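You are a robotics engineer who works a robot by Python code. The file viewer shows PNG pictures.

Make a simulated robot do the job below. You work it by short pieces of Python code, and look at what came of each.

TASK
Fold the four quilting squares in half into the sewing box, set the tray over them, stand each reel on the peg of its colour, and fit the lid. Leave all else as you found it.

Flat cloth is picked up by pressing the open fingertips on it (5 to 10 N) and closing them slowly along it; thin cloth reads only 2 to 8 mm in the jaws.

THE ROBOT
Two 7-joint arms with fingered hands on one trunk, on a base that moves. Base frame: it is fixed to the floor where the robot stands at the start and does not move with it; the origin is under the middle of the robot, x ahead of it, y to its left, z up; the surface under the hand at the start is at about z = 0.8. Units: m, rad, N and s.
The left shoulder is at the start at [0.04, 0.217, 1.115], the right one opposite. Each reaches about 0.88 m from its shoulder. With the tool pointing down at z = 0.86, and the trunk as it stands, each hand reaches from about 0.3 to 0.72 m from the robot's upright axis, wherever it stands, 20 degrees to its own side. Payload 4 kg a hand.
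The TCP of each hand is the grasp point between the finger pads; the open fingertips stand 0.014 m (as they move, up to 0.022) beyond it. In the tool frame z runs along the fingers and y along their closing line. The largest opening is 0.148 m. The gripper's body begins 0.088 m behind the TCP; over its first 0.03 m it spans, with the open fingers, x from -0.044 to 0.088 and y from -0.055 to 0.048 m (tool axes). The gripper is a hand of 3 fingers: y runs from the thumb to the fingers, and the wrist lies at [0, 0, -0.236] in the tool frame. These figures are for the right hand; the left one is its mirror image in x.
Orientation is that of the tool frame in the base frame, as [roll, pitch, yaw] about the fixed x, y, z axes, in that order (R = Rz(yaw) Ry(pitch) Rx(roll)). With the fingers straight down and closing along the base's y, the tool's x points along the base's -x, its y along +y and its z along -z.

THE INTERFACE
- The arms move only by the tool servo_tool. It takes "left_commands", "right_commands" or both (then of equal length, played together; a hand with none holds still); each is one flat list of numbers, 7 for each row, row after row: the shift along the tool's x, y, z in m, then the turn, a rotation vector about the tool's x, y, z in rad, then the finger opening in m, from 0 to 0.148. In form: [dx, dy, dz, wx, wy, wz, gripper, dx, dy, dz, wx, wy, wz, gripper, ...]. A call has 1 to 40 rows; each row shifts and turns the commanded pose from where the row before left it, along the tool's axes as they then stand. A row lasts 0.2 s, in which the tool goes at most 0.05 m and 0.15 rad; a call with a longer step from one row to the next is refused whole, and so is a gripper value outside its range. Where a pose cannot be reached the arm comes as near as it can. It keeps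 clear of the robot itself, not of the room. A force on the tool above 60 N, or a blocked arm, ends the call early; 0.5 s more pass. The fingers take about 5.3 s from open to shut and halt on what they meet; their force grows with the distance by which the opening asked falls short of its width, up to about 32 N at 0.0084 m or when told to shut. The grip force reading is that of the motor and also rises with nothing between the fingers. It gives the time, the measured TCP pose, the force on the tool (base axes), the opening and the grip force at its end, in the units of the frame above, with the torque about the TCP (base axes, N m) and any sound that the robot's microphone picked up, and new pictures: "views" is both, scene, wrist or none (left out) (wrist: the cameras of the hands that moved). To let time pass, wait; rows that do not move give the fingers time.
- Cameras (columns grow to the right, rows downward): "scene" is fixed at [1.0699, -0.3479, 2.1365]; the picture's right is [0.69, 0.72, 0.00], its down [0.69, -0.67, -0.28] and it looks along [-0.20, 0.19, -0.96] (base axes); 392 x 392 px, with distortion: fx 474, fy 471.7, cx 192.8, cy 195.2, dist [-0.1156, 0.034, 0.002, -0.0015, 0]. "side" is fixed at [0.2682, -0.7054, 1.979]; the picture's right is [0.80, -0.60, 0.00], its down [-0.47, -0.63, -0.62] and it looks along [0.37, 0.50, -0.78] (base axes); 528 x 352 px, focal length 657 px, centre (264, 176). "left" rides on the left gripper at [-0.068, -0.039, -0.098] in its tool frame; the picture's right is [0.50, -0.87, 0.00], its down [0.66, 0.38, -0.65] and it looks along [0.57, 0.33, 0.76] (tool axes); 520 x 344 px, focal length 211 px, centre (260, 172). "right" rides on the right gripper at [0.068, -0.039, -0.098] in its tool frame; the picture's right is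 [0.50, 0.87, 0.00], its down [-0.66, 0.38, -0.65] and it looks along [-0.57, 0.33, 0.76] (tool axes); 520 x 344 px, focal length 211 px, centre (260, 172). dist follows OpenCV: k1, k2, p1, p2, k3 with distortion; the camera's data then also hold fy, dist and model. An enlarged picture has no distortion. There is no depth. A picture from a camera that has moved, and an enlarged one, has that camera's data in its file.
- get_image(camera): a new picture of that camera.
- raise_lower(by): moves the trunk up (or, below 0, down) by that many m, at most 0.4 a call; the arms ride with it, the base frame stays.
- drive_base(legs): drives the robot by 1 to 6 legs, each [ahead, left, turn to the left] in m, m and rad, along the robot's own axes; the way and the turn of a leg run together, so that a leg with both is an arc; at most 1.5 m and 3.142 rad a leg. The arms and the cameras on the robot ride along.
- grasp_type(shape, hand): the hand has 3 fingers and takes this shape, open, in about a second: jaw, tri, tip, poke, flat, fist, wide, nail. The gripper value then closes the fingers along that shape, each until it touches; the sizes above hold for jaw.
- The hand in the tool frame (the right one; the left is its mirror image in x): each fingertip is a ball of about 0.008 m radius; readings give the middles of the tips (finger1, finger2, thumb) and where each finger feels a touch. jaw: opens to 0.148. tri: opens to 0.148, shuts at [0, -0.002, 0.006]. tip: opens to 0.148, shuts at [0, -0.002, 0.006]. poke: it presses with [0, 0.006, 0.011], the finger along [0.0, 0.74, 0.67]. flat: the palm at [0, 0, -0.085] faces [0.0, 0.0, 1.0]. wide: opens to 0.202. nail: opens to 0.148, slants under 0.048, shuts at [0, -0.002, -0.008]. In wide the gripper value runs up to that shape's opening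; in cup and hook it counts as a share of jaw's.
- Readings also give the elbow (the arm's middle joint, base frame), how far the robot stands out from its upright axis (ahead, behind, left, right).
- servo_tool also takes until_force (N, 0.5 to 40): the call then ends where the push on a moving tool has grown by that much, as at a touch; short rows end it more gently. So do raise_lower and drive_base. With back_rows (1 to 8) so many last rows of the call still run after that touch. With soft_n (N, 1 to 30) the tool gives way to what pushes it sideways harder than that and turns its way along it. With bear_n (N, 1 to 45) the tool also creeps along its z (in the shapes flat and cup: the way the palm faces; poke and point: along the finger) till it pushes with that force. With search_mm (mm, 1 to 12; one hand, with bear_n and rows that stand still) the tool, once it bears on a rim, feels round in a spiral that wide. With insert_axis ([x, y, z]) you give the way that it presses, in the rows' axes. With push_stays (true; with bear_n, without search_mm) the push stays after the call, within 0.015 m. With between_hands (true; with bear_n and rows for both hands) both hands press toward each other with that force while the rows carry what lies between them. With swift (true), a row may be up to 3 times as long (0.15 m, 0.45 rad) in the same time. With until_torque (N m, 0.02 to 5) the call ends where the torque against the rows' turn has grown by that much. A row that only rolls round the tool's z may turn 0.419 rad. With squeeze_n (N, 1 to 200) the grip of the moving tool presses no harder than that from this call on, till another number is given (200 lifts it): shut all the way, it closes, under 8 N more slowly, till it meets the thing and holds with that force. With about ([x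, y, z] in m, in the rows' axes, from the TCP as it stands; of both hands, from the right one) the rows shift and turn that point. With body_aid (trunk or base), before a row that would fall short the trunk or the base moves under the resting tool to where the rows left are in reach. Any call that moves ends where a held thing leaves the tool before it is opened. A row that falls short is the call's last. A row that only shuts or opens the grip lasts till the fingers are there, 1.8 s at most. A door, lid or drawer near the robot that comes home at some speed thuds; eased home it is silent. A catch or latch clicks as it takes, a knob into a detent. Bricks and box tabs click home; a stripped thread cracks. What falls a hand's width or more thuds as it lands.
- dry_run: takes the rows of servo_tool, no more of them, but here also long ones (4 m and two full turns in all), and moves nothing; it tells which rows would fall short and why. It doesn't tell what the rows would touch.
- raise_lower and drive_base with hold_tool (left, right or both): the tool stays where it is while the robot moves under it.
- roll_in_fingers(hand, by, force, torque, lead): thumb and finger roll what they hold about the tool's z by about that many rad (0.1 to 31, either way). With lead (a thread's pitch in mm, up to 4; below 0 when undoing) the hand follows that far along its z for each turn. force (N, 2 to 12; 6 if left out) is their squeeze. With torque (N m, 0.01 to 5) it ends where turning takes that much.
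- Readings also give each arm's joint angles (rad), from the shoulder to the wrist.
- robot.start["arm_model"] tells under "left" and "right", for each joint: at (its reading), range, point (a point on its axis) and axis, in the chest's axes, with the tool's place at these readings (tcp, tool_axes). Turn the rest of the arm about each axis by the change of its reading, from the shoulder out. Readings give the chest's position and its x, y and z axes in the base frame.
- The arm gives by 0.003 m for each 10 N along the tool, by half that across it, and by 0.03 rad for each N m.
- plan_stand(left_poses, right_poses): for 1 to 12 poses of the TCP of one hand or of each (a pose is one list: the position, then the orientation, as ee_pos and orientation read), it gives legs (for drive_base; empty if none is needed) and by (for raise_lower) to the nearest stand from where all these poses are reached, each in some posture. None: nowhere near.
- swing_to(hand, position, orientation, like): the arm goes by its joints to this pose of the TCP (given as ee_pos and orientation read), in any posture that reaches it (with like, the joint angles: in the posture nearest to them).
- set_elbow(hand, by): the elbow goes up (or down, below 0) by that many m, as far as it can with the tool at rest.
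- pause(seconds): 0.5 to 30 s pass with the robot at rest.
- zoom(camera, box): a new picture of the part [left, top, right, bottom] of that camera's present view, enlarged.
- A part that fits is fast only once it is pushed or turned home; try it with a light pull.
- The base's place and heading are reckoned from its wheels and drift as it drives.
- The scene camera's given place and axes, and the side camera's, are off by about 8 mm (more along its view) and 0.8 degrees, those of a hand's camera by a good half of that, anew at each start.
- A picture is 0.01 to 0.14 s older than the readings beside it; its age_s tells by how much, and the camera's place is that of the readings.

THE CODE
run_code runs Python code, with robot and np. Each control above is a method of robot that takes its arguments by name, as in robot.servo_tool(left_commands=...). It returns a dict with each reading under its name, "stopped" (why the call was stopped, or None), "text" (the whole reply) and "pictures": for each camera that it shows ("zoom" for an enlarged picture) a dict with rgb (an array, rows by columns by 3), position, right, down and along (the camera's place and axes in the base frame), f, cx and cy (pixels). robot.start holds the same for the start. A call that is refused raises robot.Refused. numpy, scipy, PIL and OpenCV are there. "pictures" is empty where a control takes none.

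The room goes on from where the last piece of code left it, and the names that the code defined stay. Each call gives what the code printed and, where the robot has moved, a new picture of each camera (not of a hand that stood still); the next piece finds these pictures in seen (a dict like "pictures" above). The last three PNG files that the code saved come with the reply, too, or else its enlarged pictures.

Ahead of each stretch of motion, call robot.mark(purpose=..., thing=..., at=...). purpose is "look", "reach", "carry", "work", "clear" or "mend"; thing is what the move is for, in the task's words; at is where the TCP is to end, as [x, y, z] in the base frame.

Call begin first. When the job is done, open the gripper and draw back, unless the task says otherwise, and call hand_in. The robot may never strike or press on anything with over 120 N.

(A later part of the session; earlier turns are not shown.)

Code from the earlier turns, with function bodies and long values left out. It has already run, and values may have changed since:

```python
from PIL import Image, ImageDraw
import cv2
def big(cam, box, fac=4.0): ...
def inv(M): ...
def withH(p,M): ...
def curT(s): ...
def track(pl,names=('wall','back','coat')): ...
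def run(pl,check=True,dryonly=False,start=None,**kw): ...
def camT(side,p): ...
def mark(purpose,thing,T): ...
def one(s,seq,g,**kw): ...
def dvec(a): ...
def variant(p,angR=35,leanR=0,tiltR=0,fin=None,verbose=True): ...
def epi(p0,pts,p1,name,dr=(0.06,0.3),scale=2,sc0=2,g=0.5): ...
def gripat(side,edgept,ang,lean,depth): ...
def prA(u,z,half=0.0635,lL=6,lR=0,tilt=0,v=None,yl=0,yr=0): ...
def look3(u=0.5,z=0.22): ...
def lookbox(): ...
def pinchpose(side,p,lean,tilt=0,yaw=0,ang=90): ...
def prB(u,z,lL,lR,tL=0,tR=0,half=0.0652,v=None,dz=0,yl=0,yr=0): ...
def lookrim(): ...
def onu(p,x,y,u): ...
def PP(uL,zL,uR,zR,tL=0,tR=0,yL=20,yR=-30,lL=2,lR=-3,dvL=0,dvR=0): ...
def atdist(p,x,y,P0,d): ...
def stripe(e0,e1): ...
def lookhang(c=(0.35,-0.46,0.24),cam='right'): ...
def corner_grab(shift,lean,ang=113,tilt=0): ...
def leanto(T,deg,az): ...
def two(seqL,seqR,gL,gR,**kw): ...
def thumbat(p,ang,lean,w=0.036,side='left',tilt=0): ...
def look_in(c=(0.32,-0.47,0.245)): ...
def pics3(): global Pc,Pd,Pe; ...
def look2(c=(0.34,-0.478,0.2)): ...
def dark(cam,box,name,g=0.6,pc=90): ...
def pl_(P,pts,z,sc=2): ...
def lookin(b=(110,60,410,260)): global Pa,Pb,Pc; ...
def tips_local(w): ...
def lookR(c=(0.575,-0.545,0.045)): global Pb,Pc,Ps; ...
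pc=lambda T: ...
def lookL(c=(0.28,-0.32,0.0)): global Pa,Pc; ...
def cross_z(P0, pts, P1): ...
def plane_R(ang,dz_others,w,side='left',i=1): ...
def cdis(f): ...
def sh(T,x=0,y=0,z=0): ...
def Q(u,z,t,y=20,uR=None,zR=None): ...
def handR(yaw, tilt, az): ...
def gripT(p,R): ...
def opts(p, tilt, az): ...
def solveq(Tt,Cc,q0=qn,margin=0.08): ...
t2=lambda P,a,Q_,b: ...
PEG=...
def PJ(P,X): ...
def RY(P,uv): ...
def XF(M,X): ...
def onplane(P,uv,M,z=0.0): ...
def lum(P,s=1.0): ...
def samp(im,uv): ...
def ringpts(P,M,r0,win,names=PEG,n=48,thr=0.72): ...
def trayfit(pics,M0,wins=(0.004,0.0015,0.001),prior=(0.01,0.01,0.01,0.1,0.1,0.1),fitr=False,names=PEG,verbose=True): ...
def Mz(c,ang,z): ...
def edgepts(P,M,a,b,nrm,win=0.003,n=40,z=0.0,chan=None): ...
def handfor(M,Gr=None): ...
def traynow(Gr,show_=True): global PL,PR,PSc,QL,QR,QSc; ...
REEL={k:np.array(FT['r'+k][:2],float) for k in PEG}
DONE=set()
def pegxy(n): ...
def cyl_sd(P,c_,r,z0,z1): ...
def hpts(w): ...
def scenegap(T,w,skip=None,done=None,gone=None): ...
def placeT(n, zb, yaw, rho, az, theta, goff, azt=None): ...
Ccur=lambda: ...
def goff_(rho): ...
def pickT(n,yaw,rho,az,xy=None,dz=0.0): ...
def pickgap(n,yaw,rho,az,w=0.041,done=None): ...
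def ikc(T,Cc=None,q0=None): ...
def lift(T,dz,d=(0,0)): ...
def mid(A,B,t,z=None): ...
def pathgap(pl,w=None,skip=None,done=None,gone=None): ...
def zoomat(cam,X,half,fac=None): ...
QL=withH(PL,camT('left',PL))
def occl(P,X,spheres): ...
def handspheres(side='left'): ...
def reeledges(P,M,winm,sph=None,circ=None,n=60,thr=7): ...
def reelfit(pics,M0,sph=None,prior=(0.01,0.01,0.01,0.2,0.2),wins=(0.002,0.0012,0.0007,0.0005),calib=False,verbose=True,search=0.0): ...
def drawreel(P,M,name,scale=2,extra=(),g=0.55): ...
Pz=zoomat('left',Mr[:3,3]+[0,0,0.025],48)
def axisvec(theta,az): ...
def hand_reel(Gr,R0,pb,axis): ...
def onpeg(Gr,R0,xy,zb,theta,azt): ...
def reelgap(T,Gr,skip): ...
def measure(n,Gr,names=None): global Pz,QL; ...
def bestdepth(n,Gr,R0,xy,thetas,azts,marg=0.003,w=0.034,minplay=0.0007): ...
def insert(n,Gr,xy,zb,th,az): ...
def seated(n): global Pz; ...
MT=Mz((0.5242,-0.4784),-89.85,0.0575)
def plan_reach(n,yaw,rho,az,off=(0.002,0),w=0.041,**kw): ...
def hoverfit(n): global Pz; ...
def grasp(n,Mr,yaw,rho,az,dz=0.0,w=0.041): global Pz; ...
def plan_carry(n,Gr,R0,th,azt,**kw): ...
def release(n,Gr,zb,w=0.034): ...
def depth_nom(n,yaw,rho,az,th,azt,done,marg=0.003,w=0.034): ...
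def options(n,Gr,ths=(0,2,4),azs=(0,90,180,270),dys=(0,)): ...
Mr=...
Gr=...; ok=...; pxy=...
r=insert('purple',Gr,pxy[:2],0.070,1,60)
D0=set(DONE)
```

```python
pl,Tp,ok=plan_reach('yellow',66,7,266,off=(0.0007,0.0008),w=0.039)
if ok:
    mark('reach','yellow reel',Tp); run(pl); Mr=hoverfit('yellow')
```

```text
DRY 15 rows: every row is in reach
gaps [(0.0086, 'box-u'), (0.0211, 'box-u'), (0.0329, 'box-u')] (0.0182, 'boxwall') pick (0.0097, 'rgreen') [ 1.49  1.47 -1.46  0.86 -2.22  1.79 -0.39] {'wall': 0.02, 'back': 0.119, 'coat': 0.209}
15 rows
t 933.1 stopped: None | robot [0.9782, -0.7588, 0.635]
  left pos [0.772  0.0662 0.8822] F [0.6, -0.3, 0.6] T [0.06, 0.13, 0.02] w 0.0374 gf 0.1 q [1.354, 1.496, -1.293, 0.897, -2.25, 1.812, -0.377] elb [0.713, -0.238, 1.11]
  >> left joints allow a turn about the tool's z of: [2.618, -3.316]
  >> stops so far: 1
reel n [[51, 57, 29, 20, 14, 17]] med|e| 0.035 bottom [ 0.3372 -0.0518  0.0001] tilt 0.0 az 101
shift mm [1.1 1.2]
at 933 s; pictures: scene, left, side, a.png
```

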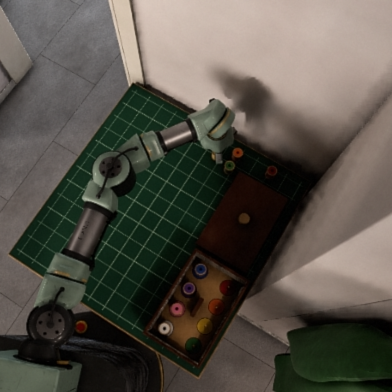

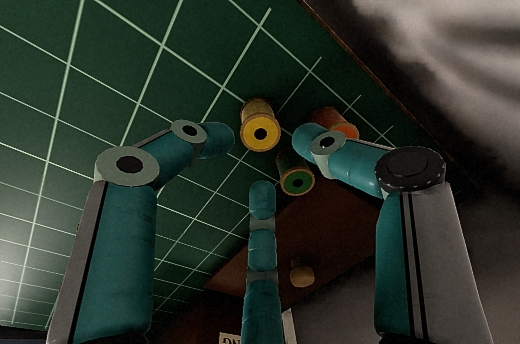

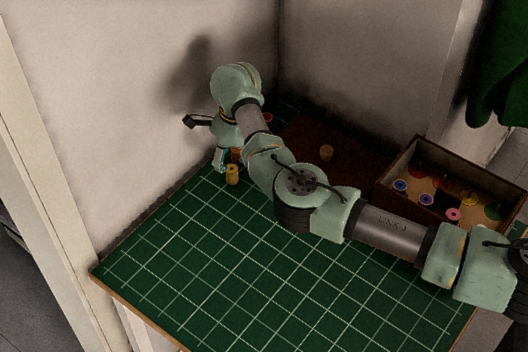

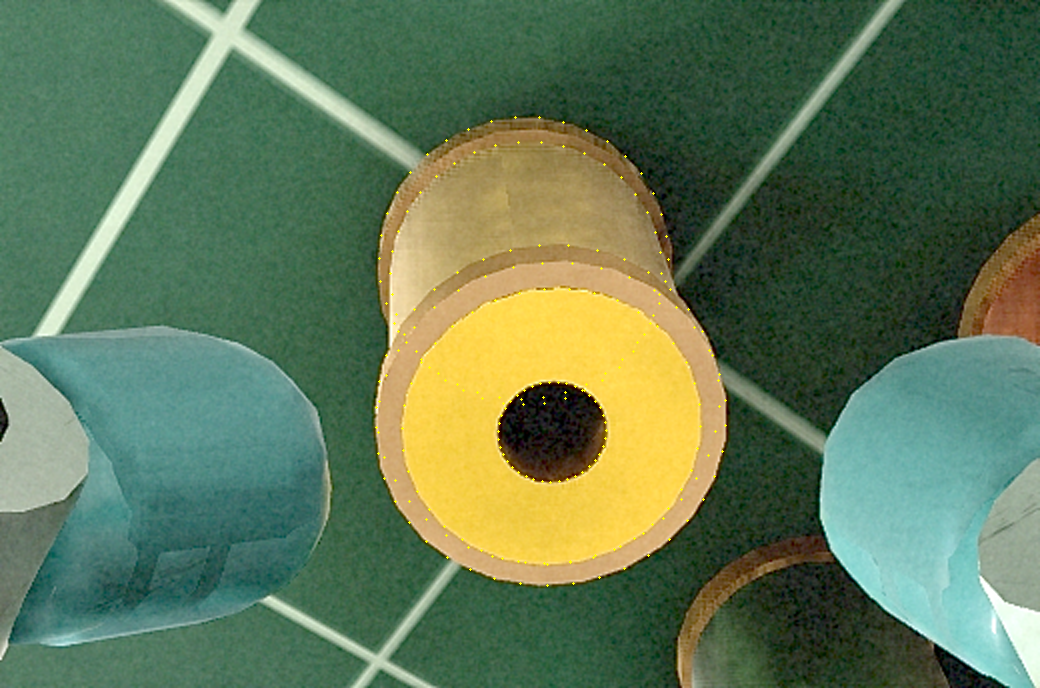

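```python
Gr,ok=grasp('yellow',Mr,66,7,266,dz=-0.0005)
if ok:
    pl,Th,ok=plan_carry('yellow',Gr,handR(60,4,260),2,80)
    if ok:
        mark('carry','yellow reel',lift(Th,-0.028)); run(pl); Gr,pxy=measure('yellow',Gr)
        options('yellow',Gr,azs=range(0,360,45))
```

```text
5 rows
t 934.5 stopped: None | robot [0.9782, -0.7588, 0.635]
  left pos [0.7718 0.067  0.8379] F [0.7, 0.0, 0.8] T [-0.02, 0.12, 0.01] w 0.0395 gf 0.0 q [1.22, 1.485, -1.321, 0.887, -2.086, 1.632, -0.297] elb [0.716, -0.237, 1.1]
  >> left joints allow a turn about the tool's z of: [2.618, -3.316]
  >> stops so far: 1
t 935.9 stopped: None | robot [0.9782, -0.7588, 0.635]
  left pos [0.772  0.0669 0.8379] F [0.7, -0.2, 1.0] T [0.01, 0.11, 0.02] w 0.026 gf 8.1 q [1.22, 1.485, -1.321, 0.887, -2.086, 1.632, -0.297] elb [0.716, -0.237, 1.1]
  >> left_touch: [[-0.0138, 0.0057, 0.006], [0.0121, 0.0071, 0.0057], [-0.0011, -0.0161, 0.0057]]
  >> left joints allow a turn about the tool's z of: [2.618, -3.316]
  >> stops so far: 1
reel n [[55, 57, 26, 6, 15, 21]] med|e| 0.042 bottom [ 0.3369 -0.0509  0.0011] tilt 1.4 az -168
DRY 20 rows: every row is in reach
hand (0.0132, 'box+u') reel (0.0176, '+u') other hand 0.2745 [ 1.34  0.96 -1.07  2.25 -2.58  2.6   0.87] {'wall': 0.021, 'back': 0.082, 'coat': 0.127} arm gap 0.258
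20 rows
t 941.2 stopped: None | robot [0.9782, -0.7588, 0.635]
  left pos [ 1.1156 -0.3117  0.9324] F [1.1, 0.0, 0.8] T [0.0, 0.2, 0.03] w 0.026 gf 5.8 q [1.497, 1.004, -1.265, 2.272, -2.375, 2.367, 1.056] elb [0.886, -0.196, 1.108]
  >> left_touch: [[-0.0134, 0.0063, 0.0062], [0.0109, 0.0057, 0.0059], [-0.0007, -0.0165, 0.0057]]
  >> left joints allow a turn about the tool's z of: [4.363, -2.269]
  >> stops so far: 1
reel n [[55, 58, 25, 4, 21, 19]] med|e| 0.038 bottom [ 0.5652 -0.5065  0.0959] tilt 1.1 az -35
n [80] med|e| mm 0.069 r 0.0216 pos [ 0.524  -0.4783  0.0582] rpy [  0.09   0.13 -89.82]
peg [ 0.5681 -0.5082  0.0582] nominal [ 0.5683 -0.5083] rel tilt 4.3 in hand [-0.0006  0.0005  0.0375]
0 (0.076, 0, 0, (0.0031, 'box+u'), np.float64(1.6))
0 (0.069, 2, 225, (0.003, 'box+u'), np.float64(1.41))
0 (0.07, 4, 225, (0.0031, 'handle'), np.float64(1.24))
at 941 s; pictures: scene, left, side, c.png, a.png, b.png
```

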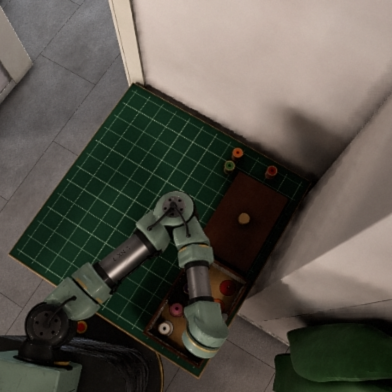

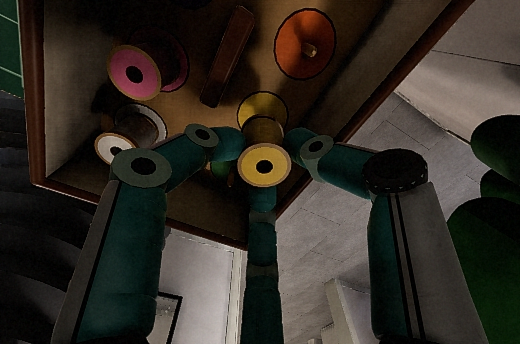

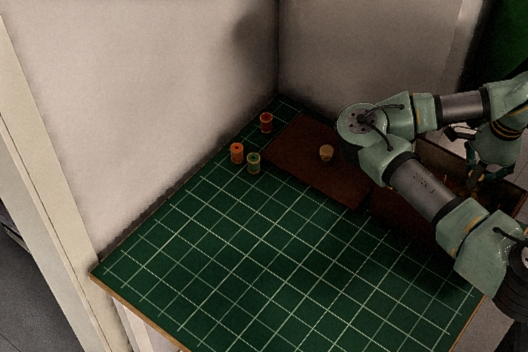

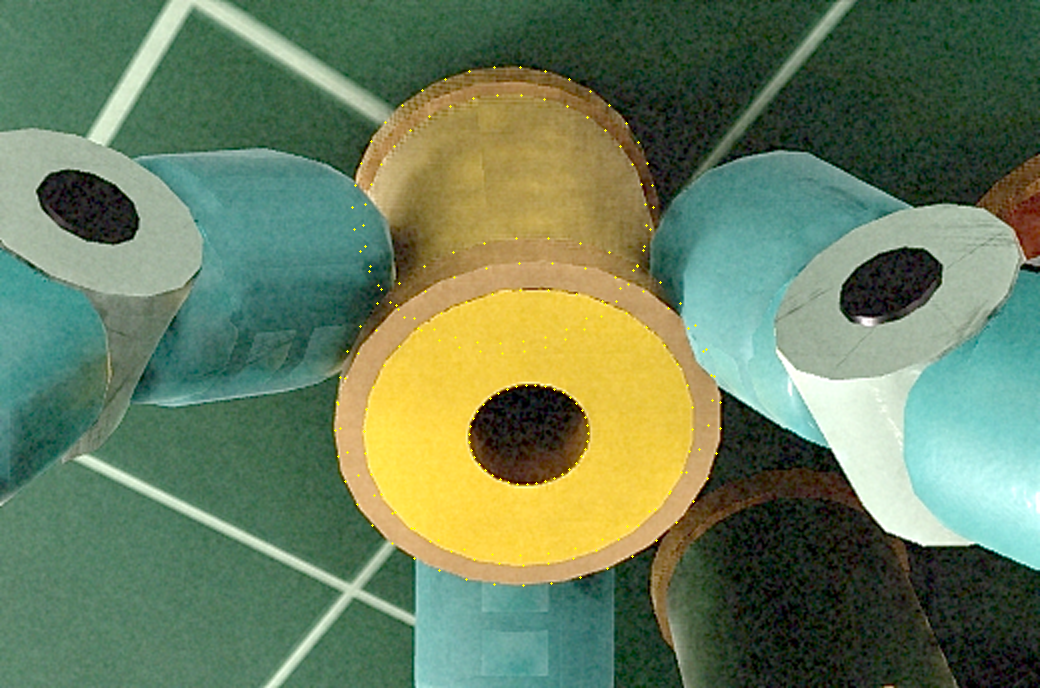

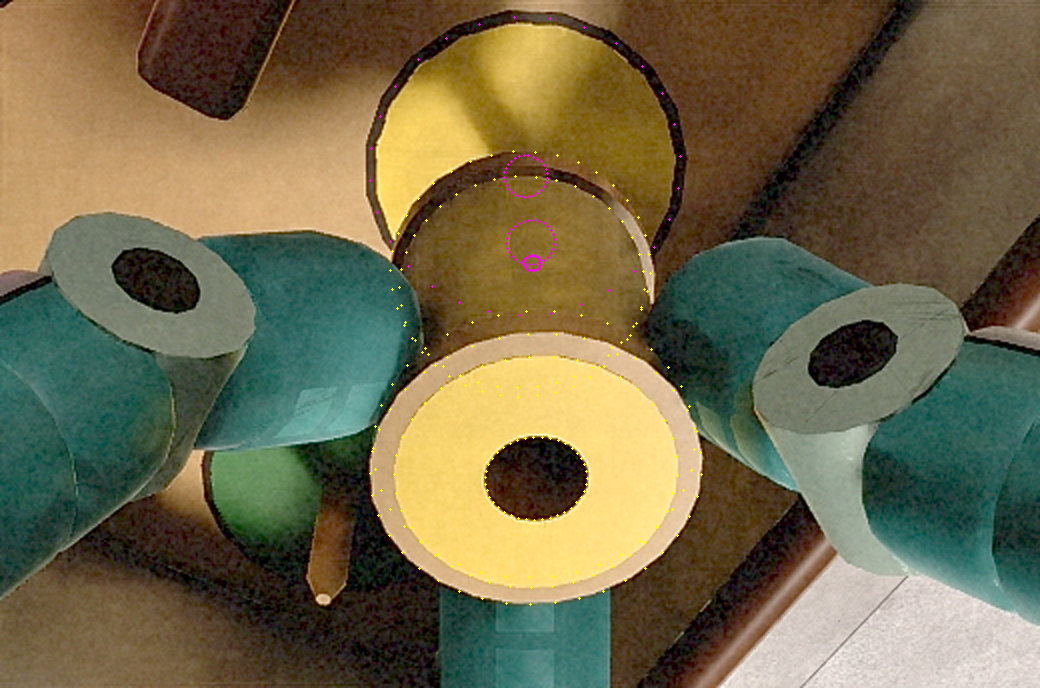

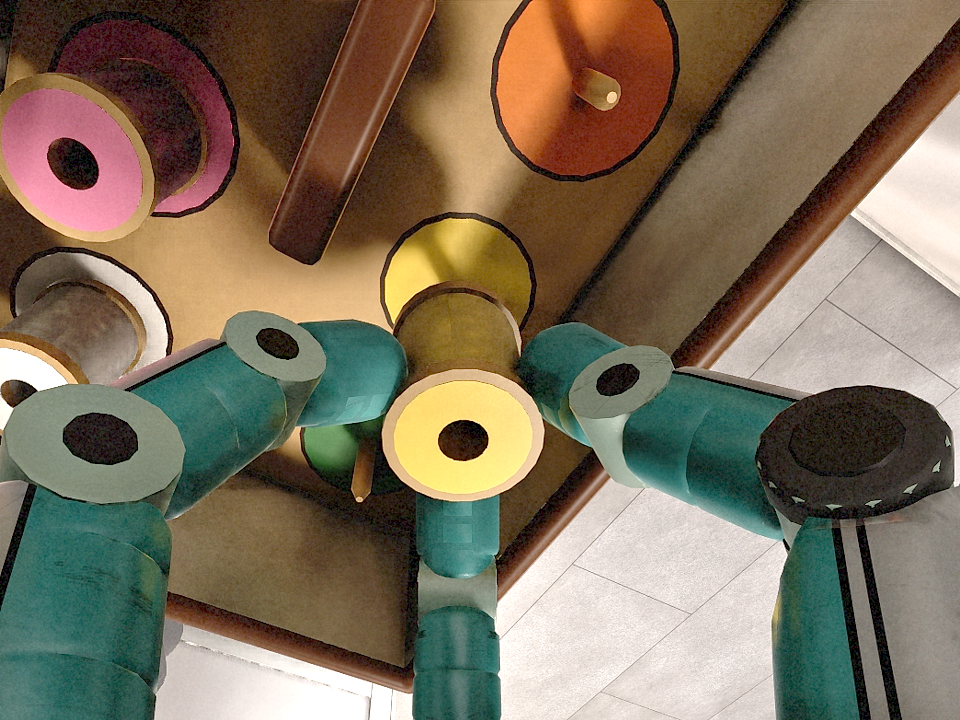

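```python
M0=curT('left')@Gr
Pz2=zoomat('left',M0[:3,3]+M0[:3,2]*0.02,36)
acc=Pz2['rgb'].astype(float)
for _ in range(3): acc+=zoomat('left',M0[:3,3]+M0[:3,2]*0.02,36)['rgb']
Pz2['rgb']=(acc/4).astype(np.uint8)
im=acc/4; im=(255*np.clip(im/np.percentile(im,97),0,1)**0.6).astype(np.uint8); Image.fromarray(cv2.resize(im,None,fx=2,fy=2,interpolation=cv2.INTER_CUBIC)).save('b.png')
M1=reelfit([Pz2],M0,handspheres(),wins=(0.001,0.0007,0.0005,0.0004)); drawreel(Pz2,M1,'a')
print(np.round(inv(curT('left'))@M1,4))
```

```text
reel n [[47, 51, 16, 6, 20, 17]] med|e| 0.045 bottom [ 0.5651 -0.5065  0.0961] tilt 1.1 az -29
[[ 0.9132 -0.4058 -0.0375 -0.0007]
 [-0.4075 -0.9107 -0.067   0.0005]
 [-0.007   0.0765 -0.997   0.0374]
 [ 0.      0.      0.      1.    ]]
at 941 s; pictures: b.png, a.png
```

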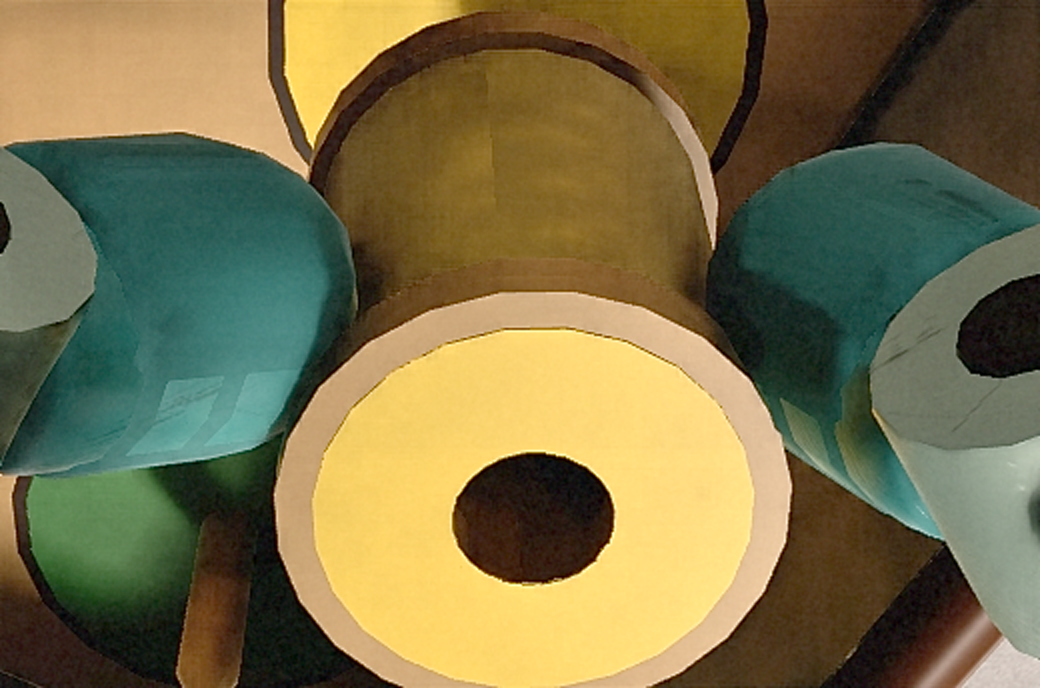

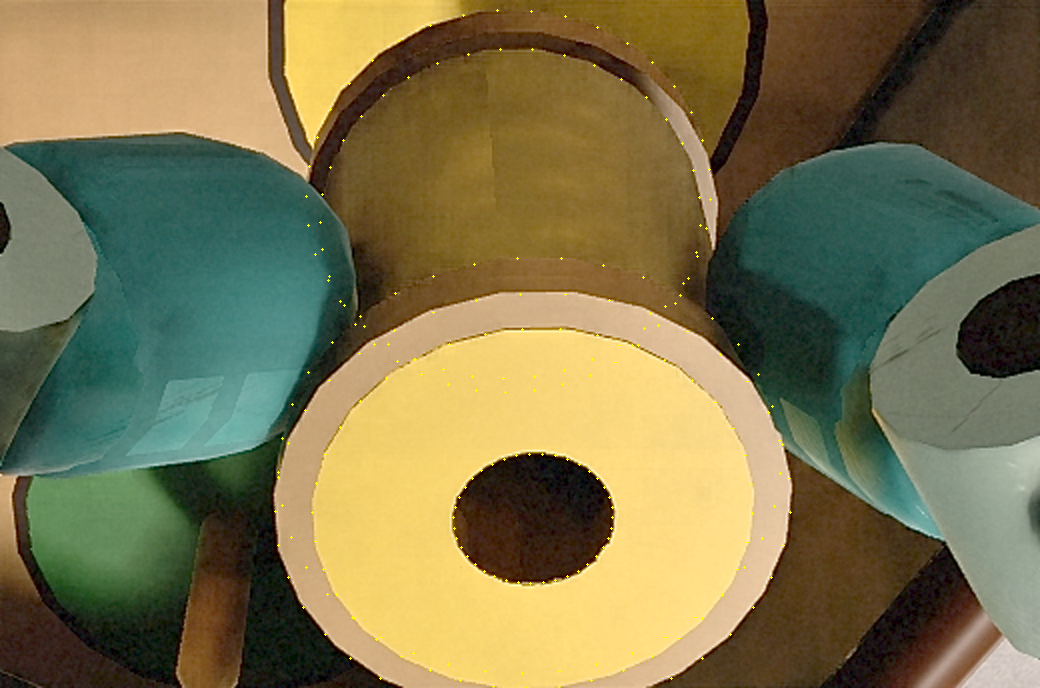

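```python
r=insert('yellow',Gr,pxy[:2],0.070,2.5,215)
if r['stopped'] is None: release('yellow',Gr,0.070)
```

```text
8 rows
t 943.3 stopped: None | robot [0.9782, -0.7588, 0.635]
  left pos [ 1.118  -0.3134  0.9061] F [0.5, -0.1, 0.7] T [0.01, 0.09, 0.02] w 0.0264 gf 5.9 q [1.408, 1.021, -1.253, 2.33, -2.435, 2.281, 1.124] elb [0.879, -0.197, 1.089]
  >> left_touch: [[-0.0135, 0.0066, 0.0048], [0.0109, 0.0061, 0.0064], [-0.0009, -0.0152, 0.0056]]
  >> left joints allow a turn about the tool's z of: [4.538, -2.269]
  >> stops so far: 1
err [ 0.0008 -0.0003 -0.0004]
reel n [[53, 59, 26, 7, 15, 17]] med|e| 0.04 bottom [ 0.5691 -0.5085  0.0697] tilt 2.8 az -133
n [91] med|e| mm 0.095 r 0.0216 pos [ 0.524  -0.4785  0.0591] rpy [ -0.44   0.19 -89.72]
peg [ 0.5681 -0.5083  0.0587] nominal [ 0.5683 -0.5083] rel tilt 3.5 in hand [-0.0006  0.0006  0.0374]
axis off peg mm 0.85 bottom above tray mm 11.1
t 944.5 stopped: None | robot [0.9782, -0.7588, 0.635]
  left pos [ 1.1177 -0.313   0.9062] F [0.5, -0.1, 1.0] T [0.0, 0.1, 0.02] w 0.0328 gf 0.1 q [1.408, 1.023, -1.253, 2.33, -2.435, 2.279, 1.122] elb [0.878, -0.197, 1.0889]
  >> left joints allow a turn about the tool's z of: [4.538, -2.269]
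  >> stops so far: 1
reel n [[48, 52, 25, 8, 18, 11]] med|e| 0.037 bottom [ 0.5672 -0.5075  0.0584] tilt 0.1 az 150
yellow off peg mm [-1.1  0.8] z 0.0584
DONE {'purple', 'blue', 'yellow', 'white', 'pink'}
at 945 s; pictures: scene, left, side, b.png, a.png
```

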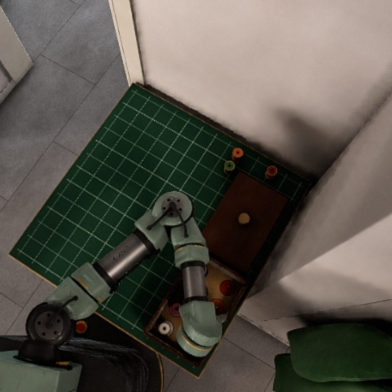

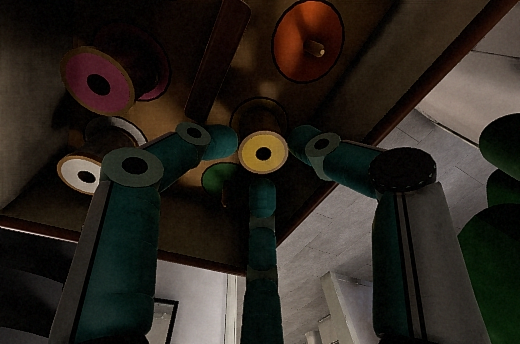

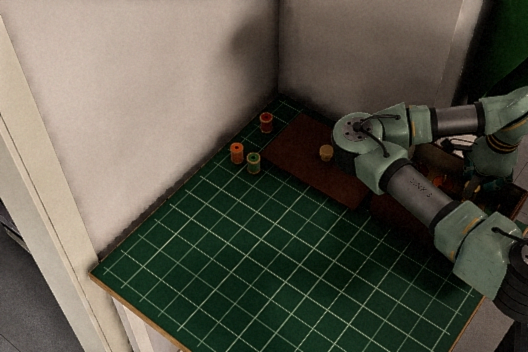

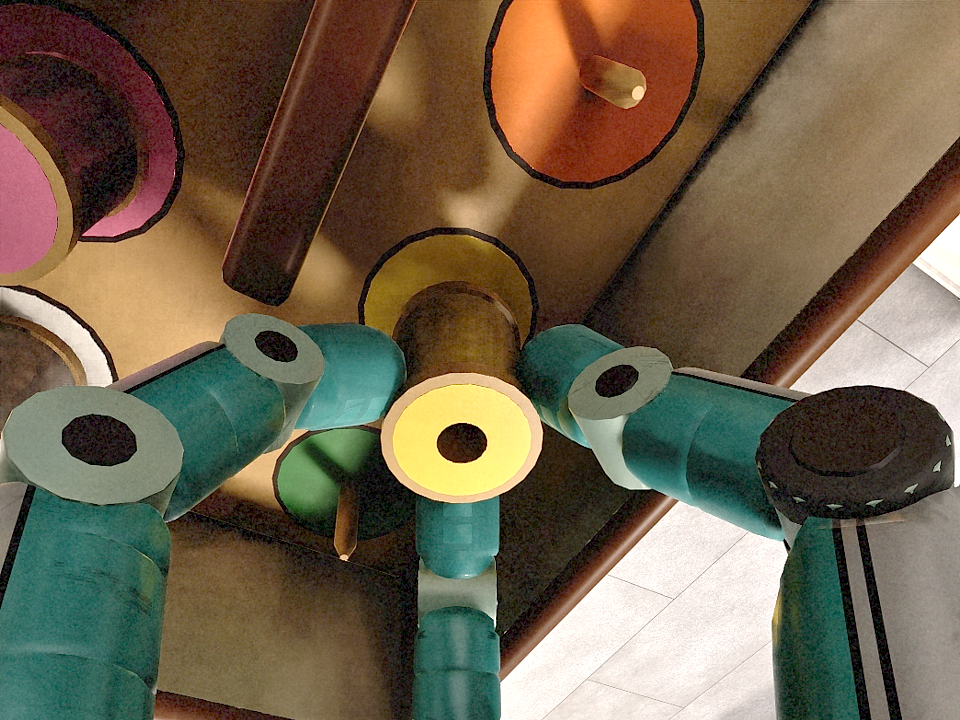

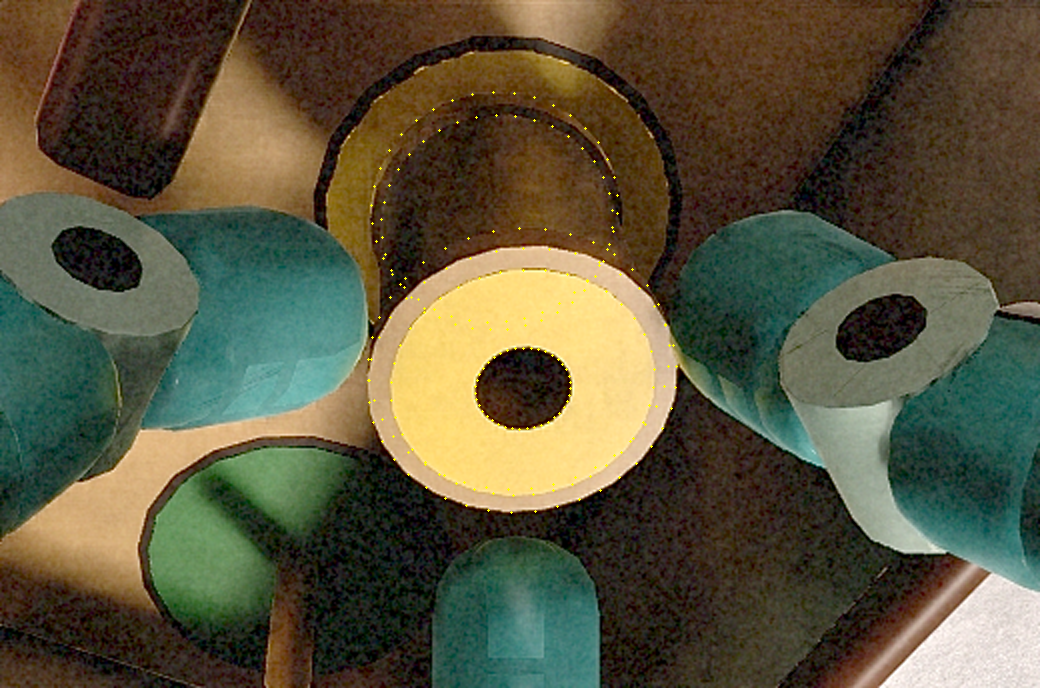

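```python
Tg=placeT('green',0.072,-45,9,135,7.5,0.0305)[0]
pl=one('left',[lift(curT('left'),0.05),lift(Tg,0.05),Tg],0.03); t=run(pl,dryonly=True); print(track(pl))
pl,Tp,ok=plan_reach('green',41,11,221,off=(0.001,0.001),w=0.041)
if ok and t['text'].startswith('every'):
    mark('reach','green reel',Tp); run(pl); Mr=hoverfit('green')
```

```text
DRY 18 rows: every row is in reach
{'left': (array([ 1.39,  1.16, -1.27,  2.41, -2.07,  1.71, -0.44]), array([ 0.318, -0.326,  0.293]), {'wall': 0.306, 'back': 0.092, 'coat': 0.109})}
DRY 16 rows: every row is in reach
gaps [(0.0072, 'box+u'), (0.0197, 'box+u'), (0.0413, 'box+u')] (0.0214, 'boxwall') pick (0.0126, 'rorange') [ 1.47  1.5  -1.46  1.01 -2.05  1.65 -0.64] {'wall': 0.026, 'back': 0.083, 'coat': 0.138}
16 rows
t 948.9 stopped: None | robot [0.9782, -0.7588, 0.635]
  left pos [0.8282 0.0617 0.882 ] F [0.7, 0.1, 0.6] T [-0.03, 0.13, 0.03] w 0.0394 gf 0.0 q [1.381, 1.524, -1.356, 1.052, -2.072, 1.665, -0.623] elb [0.705, -0.242, 1.112]
  >> left joints allow a turn about the tool's z of: [2.269, -3.491]
  >> stops so far: 1
reel n [[52, 53, 22, 17, 23, 17]] med|e| 0.052 bottom [ 0.3922 -0.0707  0.0001] tilt 0.0 az 105
shift mm [1.5 1.8]
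at 949 s; pictures: scene, left, side, a.png
```

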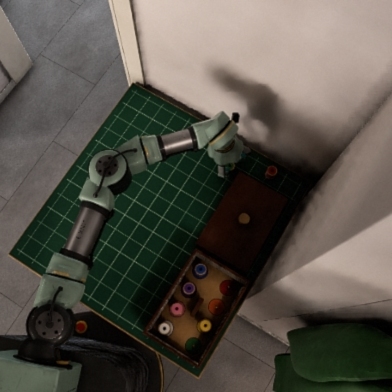

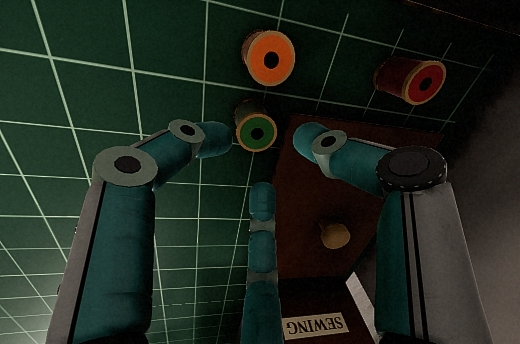

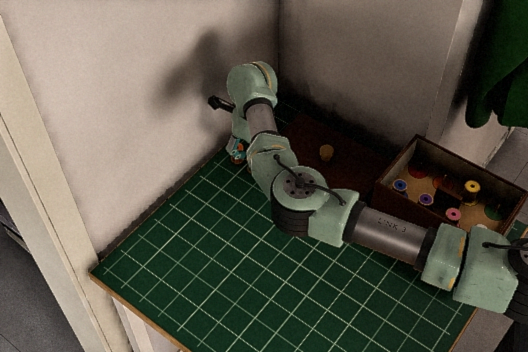

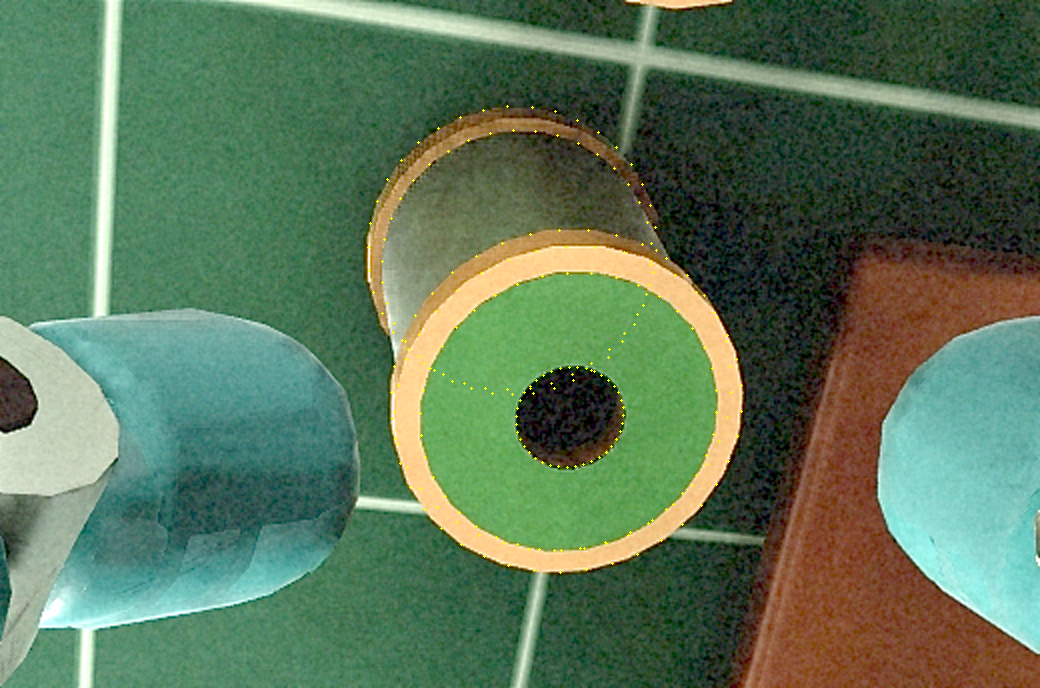

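```python
PLid1=big('left',[220,20,470,330],3.2); QLid1=withH(PLid1,camT('left',PLid1))
for n in ('orange','red'):
    M_=reelfit([QLid1],Mz(REEL[n],0,0),handspheres(),prior=(0.01,0.01,0.0005,1e-4,1e-4),search=0.004); print(n,M_[:2,3]-REEL[n])
Gr,ok=grasp('green',Mr,41,11,221,dz=-0.0005)
if ok:
    pl,Th,ok=plan_carry('green',Gr,handR(-45,11,135),7,135)
    if ok:
        mark('carry','green reel',lift(Th,-0.025)); run(pl); Gr,pxy=measure('green',Gr)
        options('green',Gr,ths=(6,7,8),azs=(115,135,155))
```

```text
reel n [[55, 55, 29, 15, 13, 16]] med|e| 0.034 bottom [ 0.3921 -0.0222  0.0003] tilt 0.0 az 81
orange [0.0015 0.0011]
reel n [[54, 52, 26, 16, 22, 20]] med|e| 0.044 bottom [ 0.5079 -0.0182 -0.0002] tilt 0.0 az 163
red [0.0011 0.0012]
5 rows
t 950.3 stopped: None | robot [0.9782, -0.7588, 0.635]
  left pos [0.8295 0.0631 0.8362] F [0.9, 0.0, 0.6] T [-0.01, 0.17, 0.04] w 0.0394 gf 0.1 q [1.265, 1.504, -1.398, 1.025, -1.923, 1.487, -0.576] elb [0.71, -0.24, 1.103]
  >> left joints allow a turn about the tool's z of: [2.443, -3.491]
  >> stops so far: 1
t 951.7 stopped: None | robot [0.9782, -0.7588, 0.635]
  left pos [0.8293 0.0631 0.8361] F [1.0, -0.1, 0.8] T [0.0, 0.21, 0.05] w 0.0248 gf 5.3 q [1.264, 1.504, -1.398, 1.025, -1.923, 1.485, -0.576] elb [0.71, -0.24, 1.103]
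  >> left_touch: [[-0.0122, 0.007, 0.0059], [0.0144, 0.0071, 0.0057], [0.0012, -0.0156, 0.0052]]
  >> left joints allow a turn about the tool's z of: [2.443, -3.491]
  >> stops so far: 1
reel n [[50, 54, 24, 12, 17, 14]] med|e| 0.039 bottom [ 0.3926 -0.0705  0.0006] tilt 0.9 az -113
DRY 20 rows: every row is in reach
hand (0.0147, 'rorange') reel (0.0154, 'lid') other hand 0.2699 [ 1.43  1.16 -1.23  2.4  -2.01  1.76 -0.46] {'wall': 0.026, 'back': 0.057, 'coat': 0.11} arm gap 0.294
20 rows
t 957.1 stopped: None | robot [0.9782, -0.7588, 0.635]
  left pos [ 1.1282 -0.3634  0.9329] F [0.2, -0.9, 0.3] T [0.16, 0.06, 0.06] w 0.0254 gf 8.1 q [1.417, 1.168, -1.189, 2.403, -2.002, 1.778, -0.469] elb [0.8251, -0.201, 1.099]
  >> left_touch: [[-0.0119, 0.0078, 0.0062], [0.0136, 0.0067, 0.0058], [0.0005, -0.0168, 0.0044]]
  >> left joints allow a turn about the tool's z of: [2.618, -4.014]
  >> stops so far: 1
reel n [[54, 47, 23, 16, 19, 20]] med|e| 0.04 bottom [ 0.5702 -0.5678  0.0989] tilt 7.8 az 137
n [29] med|e| mm 0.112 r 0.0216 pos [ 0.5252 -0.4787  0.0591] rpy [  0.02   1.19 -90.07]
peg [ 0.5691 -0.5687  0.0572] nominal [ 0.5684 -0.5683] rel tilt 9.5 in hand [-0.0007  0.0034  0.0355]
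0 (0.073, 6, 135, (0.0032, 'Ryellow'), np.float64(1.21))
0 (0.072, 7, 155, (0.003, 'box-v'), np.float64(1.08))
0 (0.072, 8, 155, (0.0032, 'Ryellow'), np.float64(1.0))
at 957 s; pictures: scene, left, side, c.png, a.png, b.png
```

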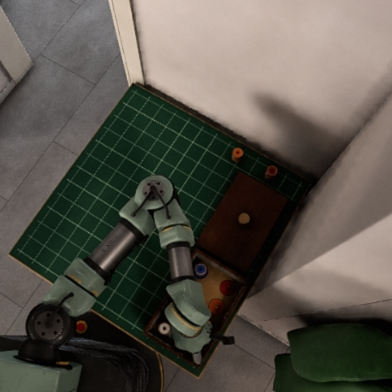

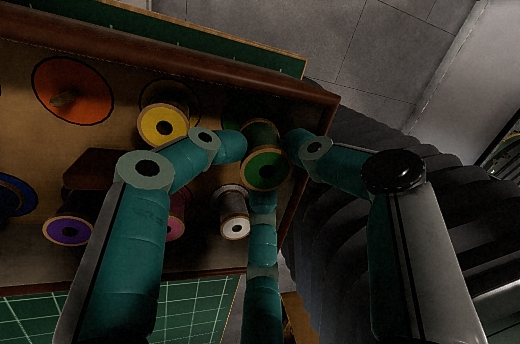

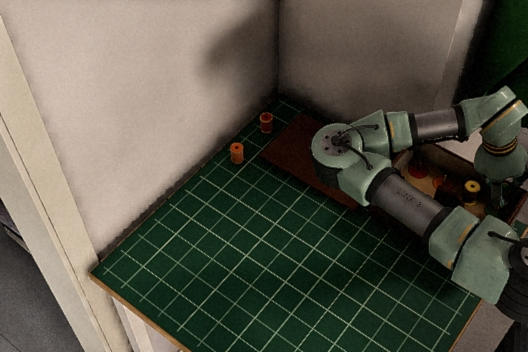

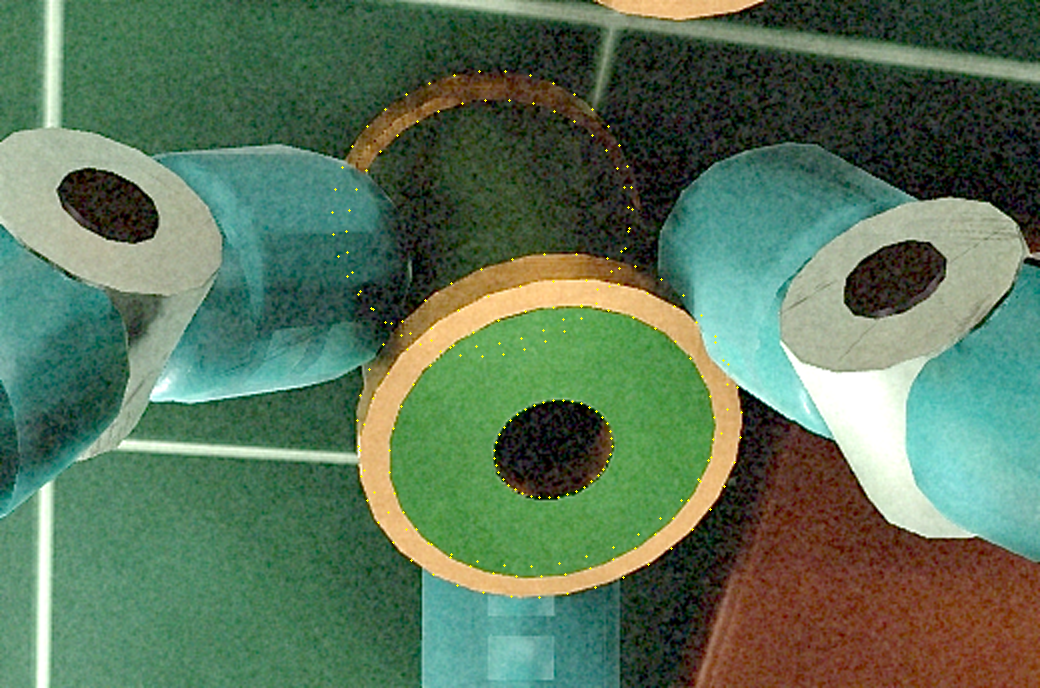

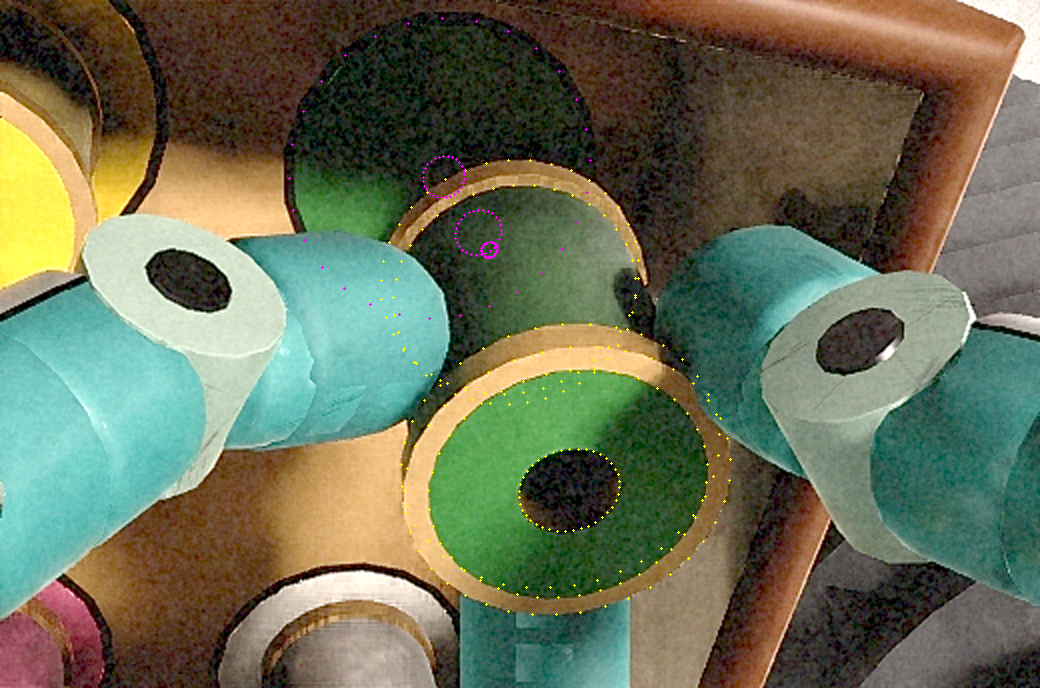

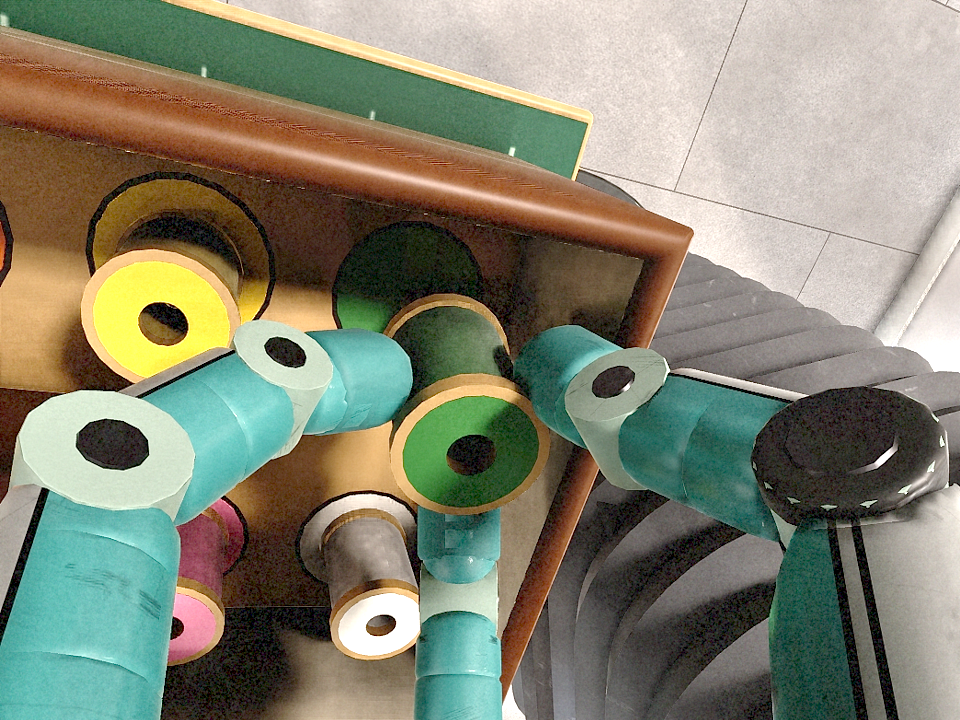

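```python
def measure(n,Gr,names=None):
    global QL,Pz
    PL=big('left',[0,0,520,280],2.4); QL=withH(PL,camT('left',PL))
    M0=curT('left')@Gr
    Pz=zoomat('left',M0[:3,3]+M0[:3,2]*0.012,56)
    Mr=reelfit([Pz],M0,handspheres(),search=0.002)
    Mt_=trayfit([QL],MT,wins=(0.003,0.0015,0.001),prior=(0.004,0.004,0.001,0.003,0.003,0.005))
    xy=XF(Mt_,[*PEG[n],0])[0]; a=np.linspace(0,2*np.pi,30)
    ex=[np.c_[xy[0]+r*np.cos(a),xy[1]+r*np.sin(a),xy[2]+z+0*a] for r,z in ((0.003,0),(0.003,0.022),(0.001,0.028),(0.0216,0))]
    drawreel(Pz,Mr,'a',extra=ex); 
    im=QL['rgb'].astype(float); Image.fromarray((255*np.clip(im/max(np.percentile(im,98),40),0,1)**0.55).astype(np.uint8)).save('b.png')
    Gn=inv(curT('left'))@Mr
    print('peg',np.round(xy,4),'nominal',np.round(pegxy(n),4),'rel tilt',round(float(np.degrees(np.arccos(-Gn[2,2]))),1),'in hand',np.round(Gn[:3,3],4))
    return Gn,xy
p_old=pxy.copy(); Gr,pxy=measure('green',Gr)
if np.linalg.norm(pxy[:2]-p_old[:2])<0.001:
    r=insert('green',Gr,pxy[:2],0.073,7,147)
    if r['stopped'] is None: release('green',Gr,0.073)
```

```text
reel n [[52, 53, 18, 14, 17, 19]] med|e| 0.032 bottom [ 0.5702 -0.5678  0.099 ] tilt 7.8 az 136
n [176] med|e| mm 0.096 r 0.0216 pos [ 0.5252 -0.4785  0.0585] rpy [  0.02   0.14 -89.93]
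peg [ 0.5693 -0.5685  0.0583] nominal [ 0.5684 -0.5683] rel tilt 9.5 in hand [-0.0007  0.0034  0.0354]
8 rows
t 959.1 stopped: None | robot [0.9782, -0.7588, 0.635]
  left pos [ 1.1284 -0.365   0.9068] F [0.0, -0.1, 0.7] T [0.05, 0.06, 0.05] w 0.0253 gf 8.2 q [1.36, 1.164, -1.225, 2.44, -2.098, 1.742, -0.421] elb [0.826, -0.201, 1.088]
  >> left_touch: [[-0.0122, 0.0073, 0.0058], [0.0141, 0.0066, 0.0062], [0.0019, -0.017, 0.0056]]
  >> left joints allow a turn about the tool's z of: [2.618, -4.014]
  >> stops so far: 1
err [ 0.0004  0.0003 -0.0002]
reel n [[49, 50, 26, 13, 16, 13]] med|e| 0.046 bottom [ 0.5705 -0.5685  0.0728] tilt 7.5 az 146
n [158] med|e| mm 0.093 r 0.0216 pos [ 0.5254 -0.4786  0.0587] rpy [ -0.02   0.08 -89.9 ]
peg [ 0.5696 -0.5686  0.0585] nominal [ 0.5684 -0.5683] rel tilt 9.2 in hand [-0.0007  0.0032  0.0355]
axis off peg mm 0.6 bottom above tray mm 14.3
t 960.3 stopped: None | robot [0.9782, -0.7588, 0.635]
  left pos [ 1.1284 -0.3649  0.9067] F [0.2, -0.1, 0.7] T [0.04, 0.08, 0.05] w 0.0323 gf 0.1 q [1.36, 1.164, -1.225, 2.44, -2.098, 1.742, -0.421] elb [0.826, -0.201, 1.088]
  >> left joints allow a turn about the tool's z of: [2.618, -4.014]
  >> stops so far: 1
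reel n [[40, 49, 17, 15, 9, 13]] med|e| 0.046 bottom [ 0.5698 -0.5683  0.0589] tilt 0.1 az 44
green off peg mm [ 1.3 -0. ] z 0.0589
DONE {'purple', 'blue', 'yellow', 'white', 'green', 'pink'}
at 960 s; pictures: scene, left, side, b.png, a.png
```

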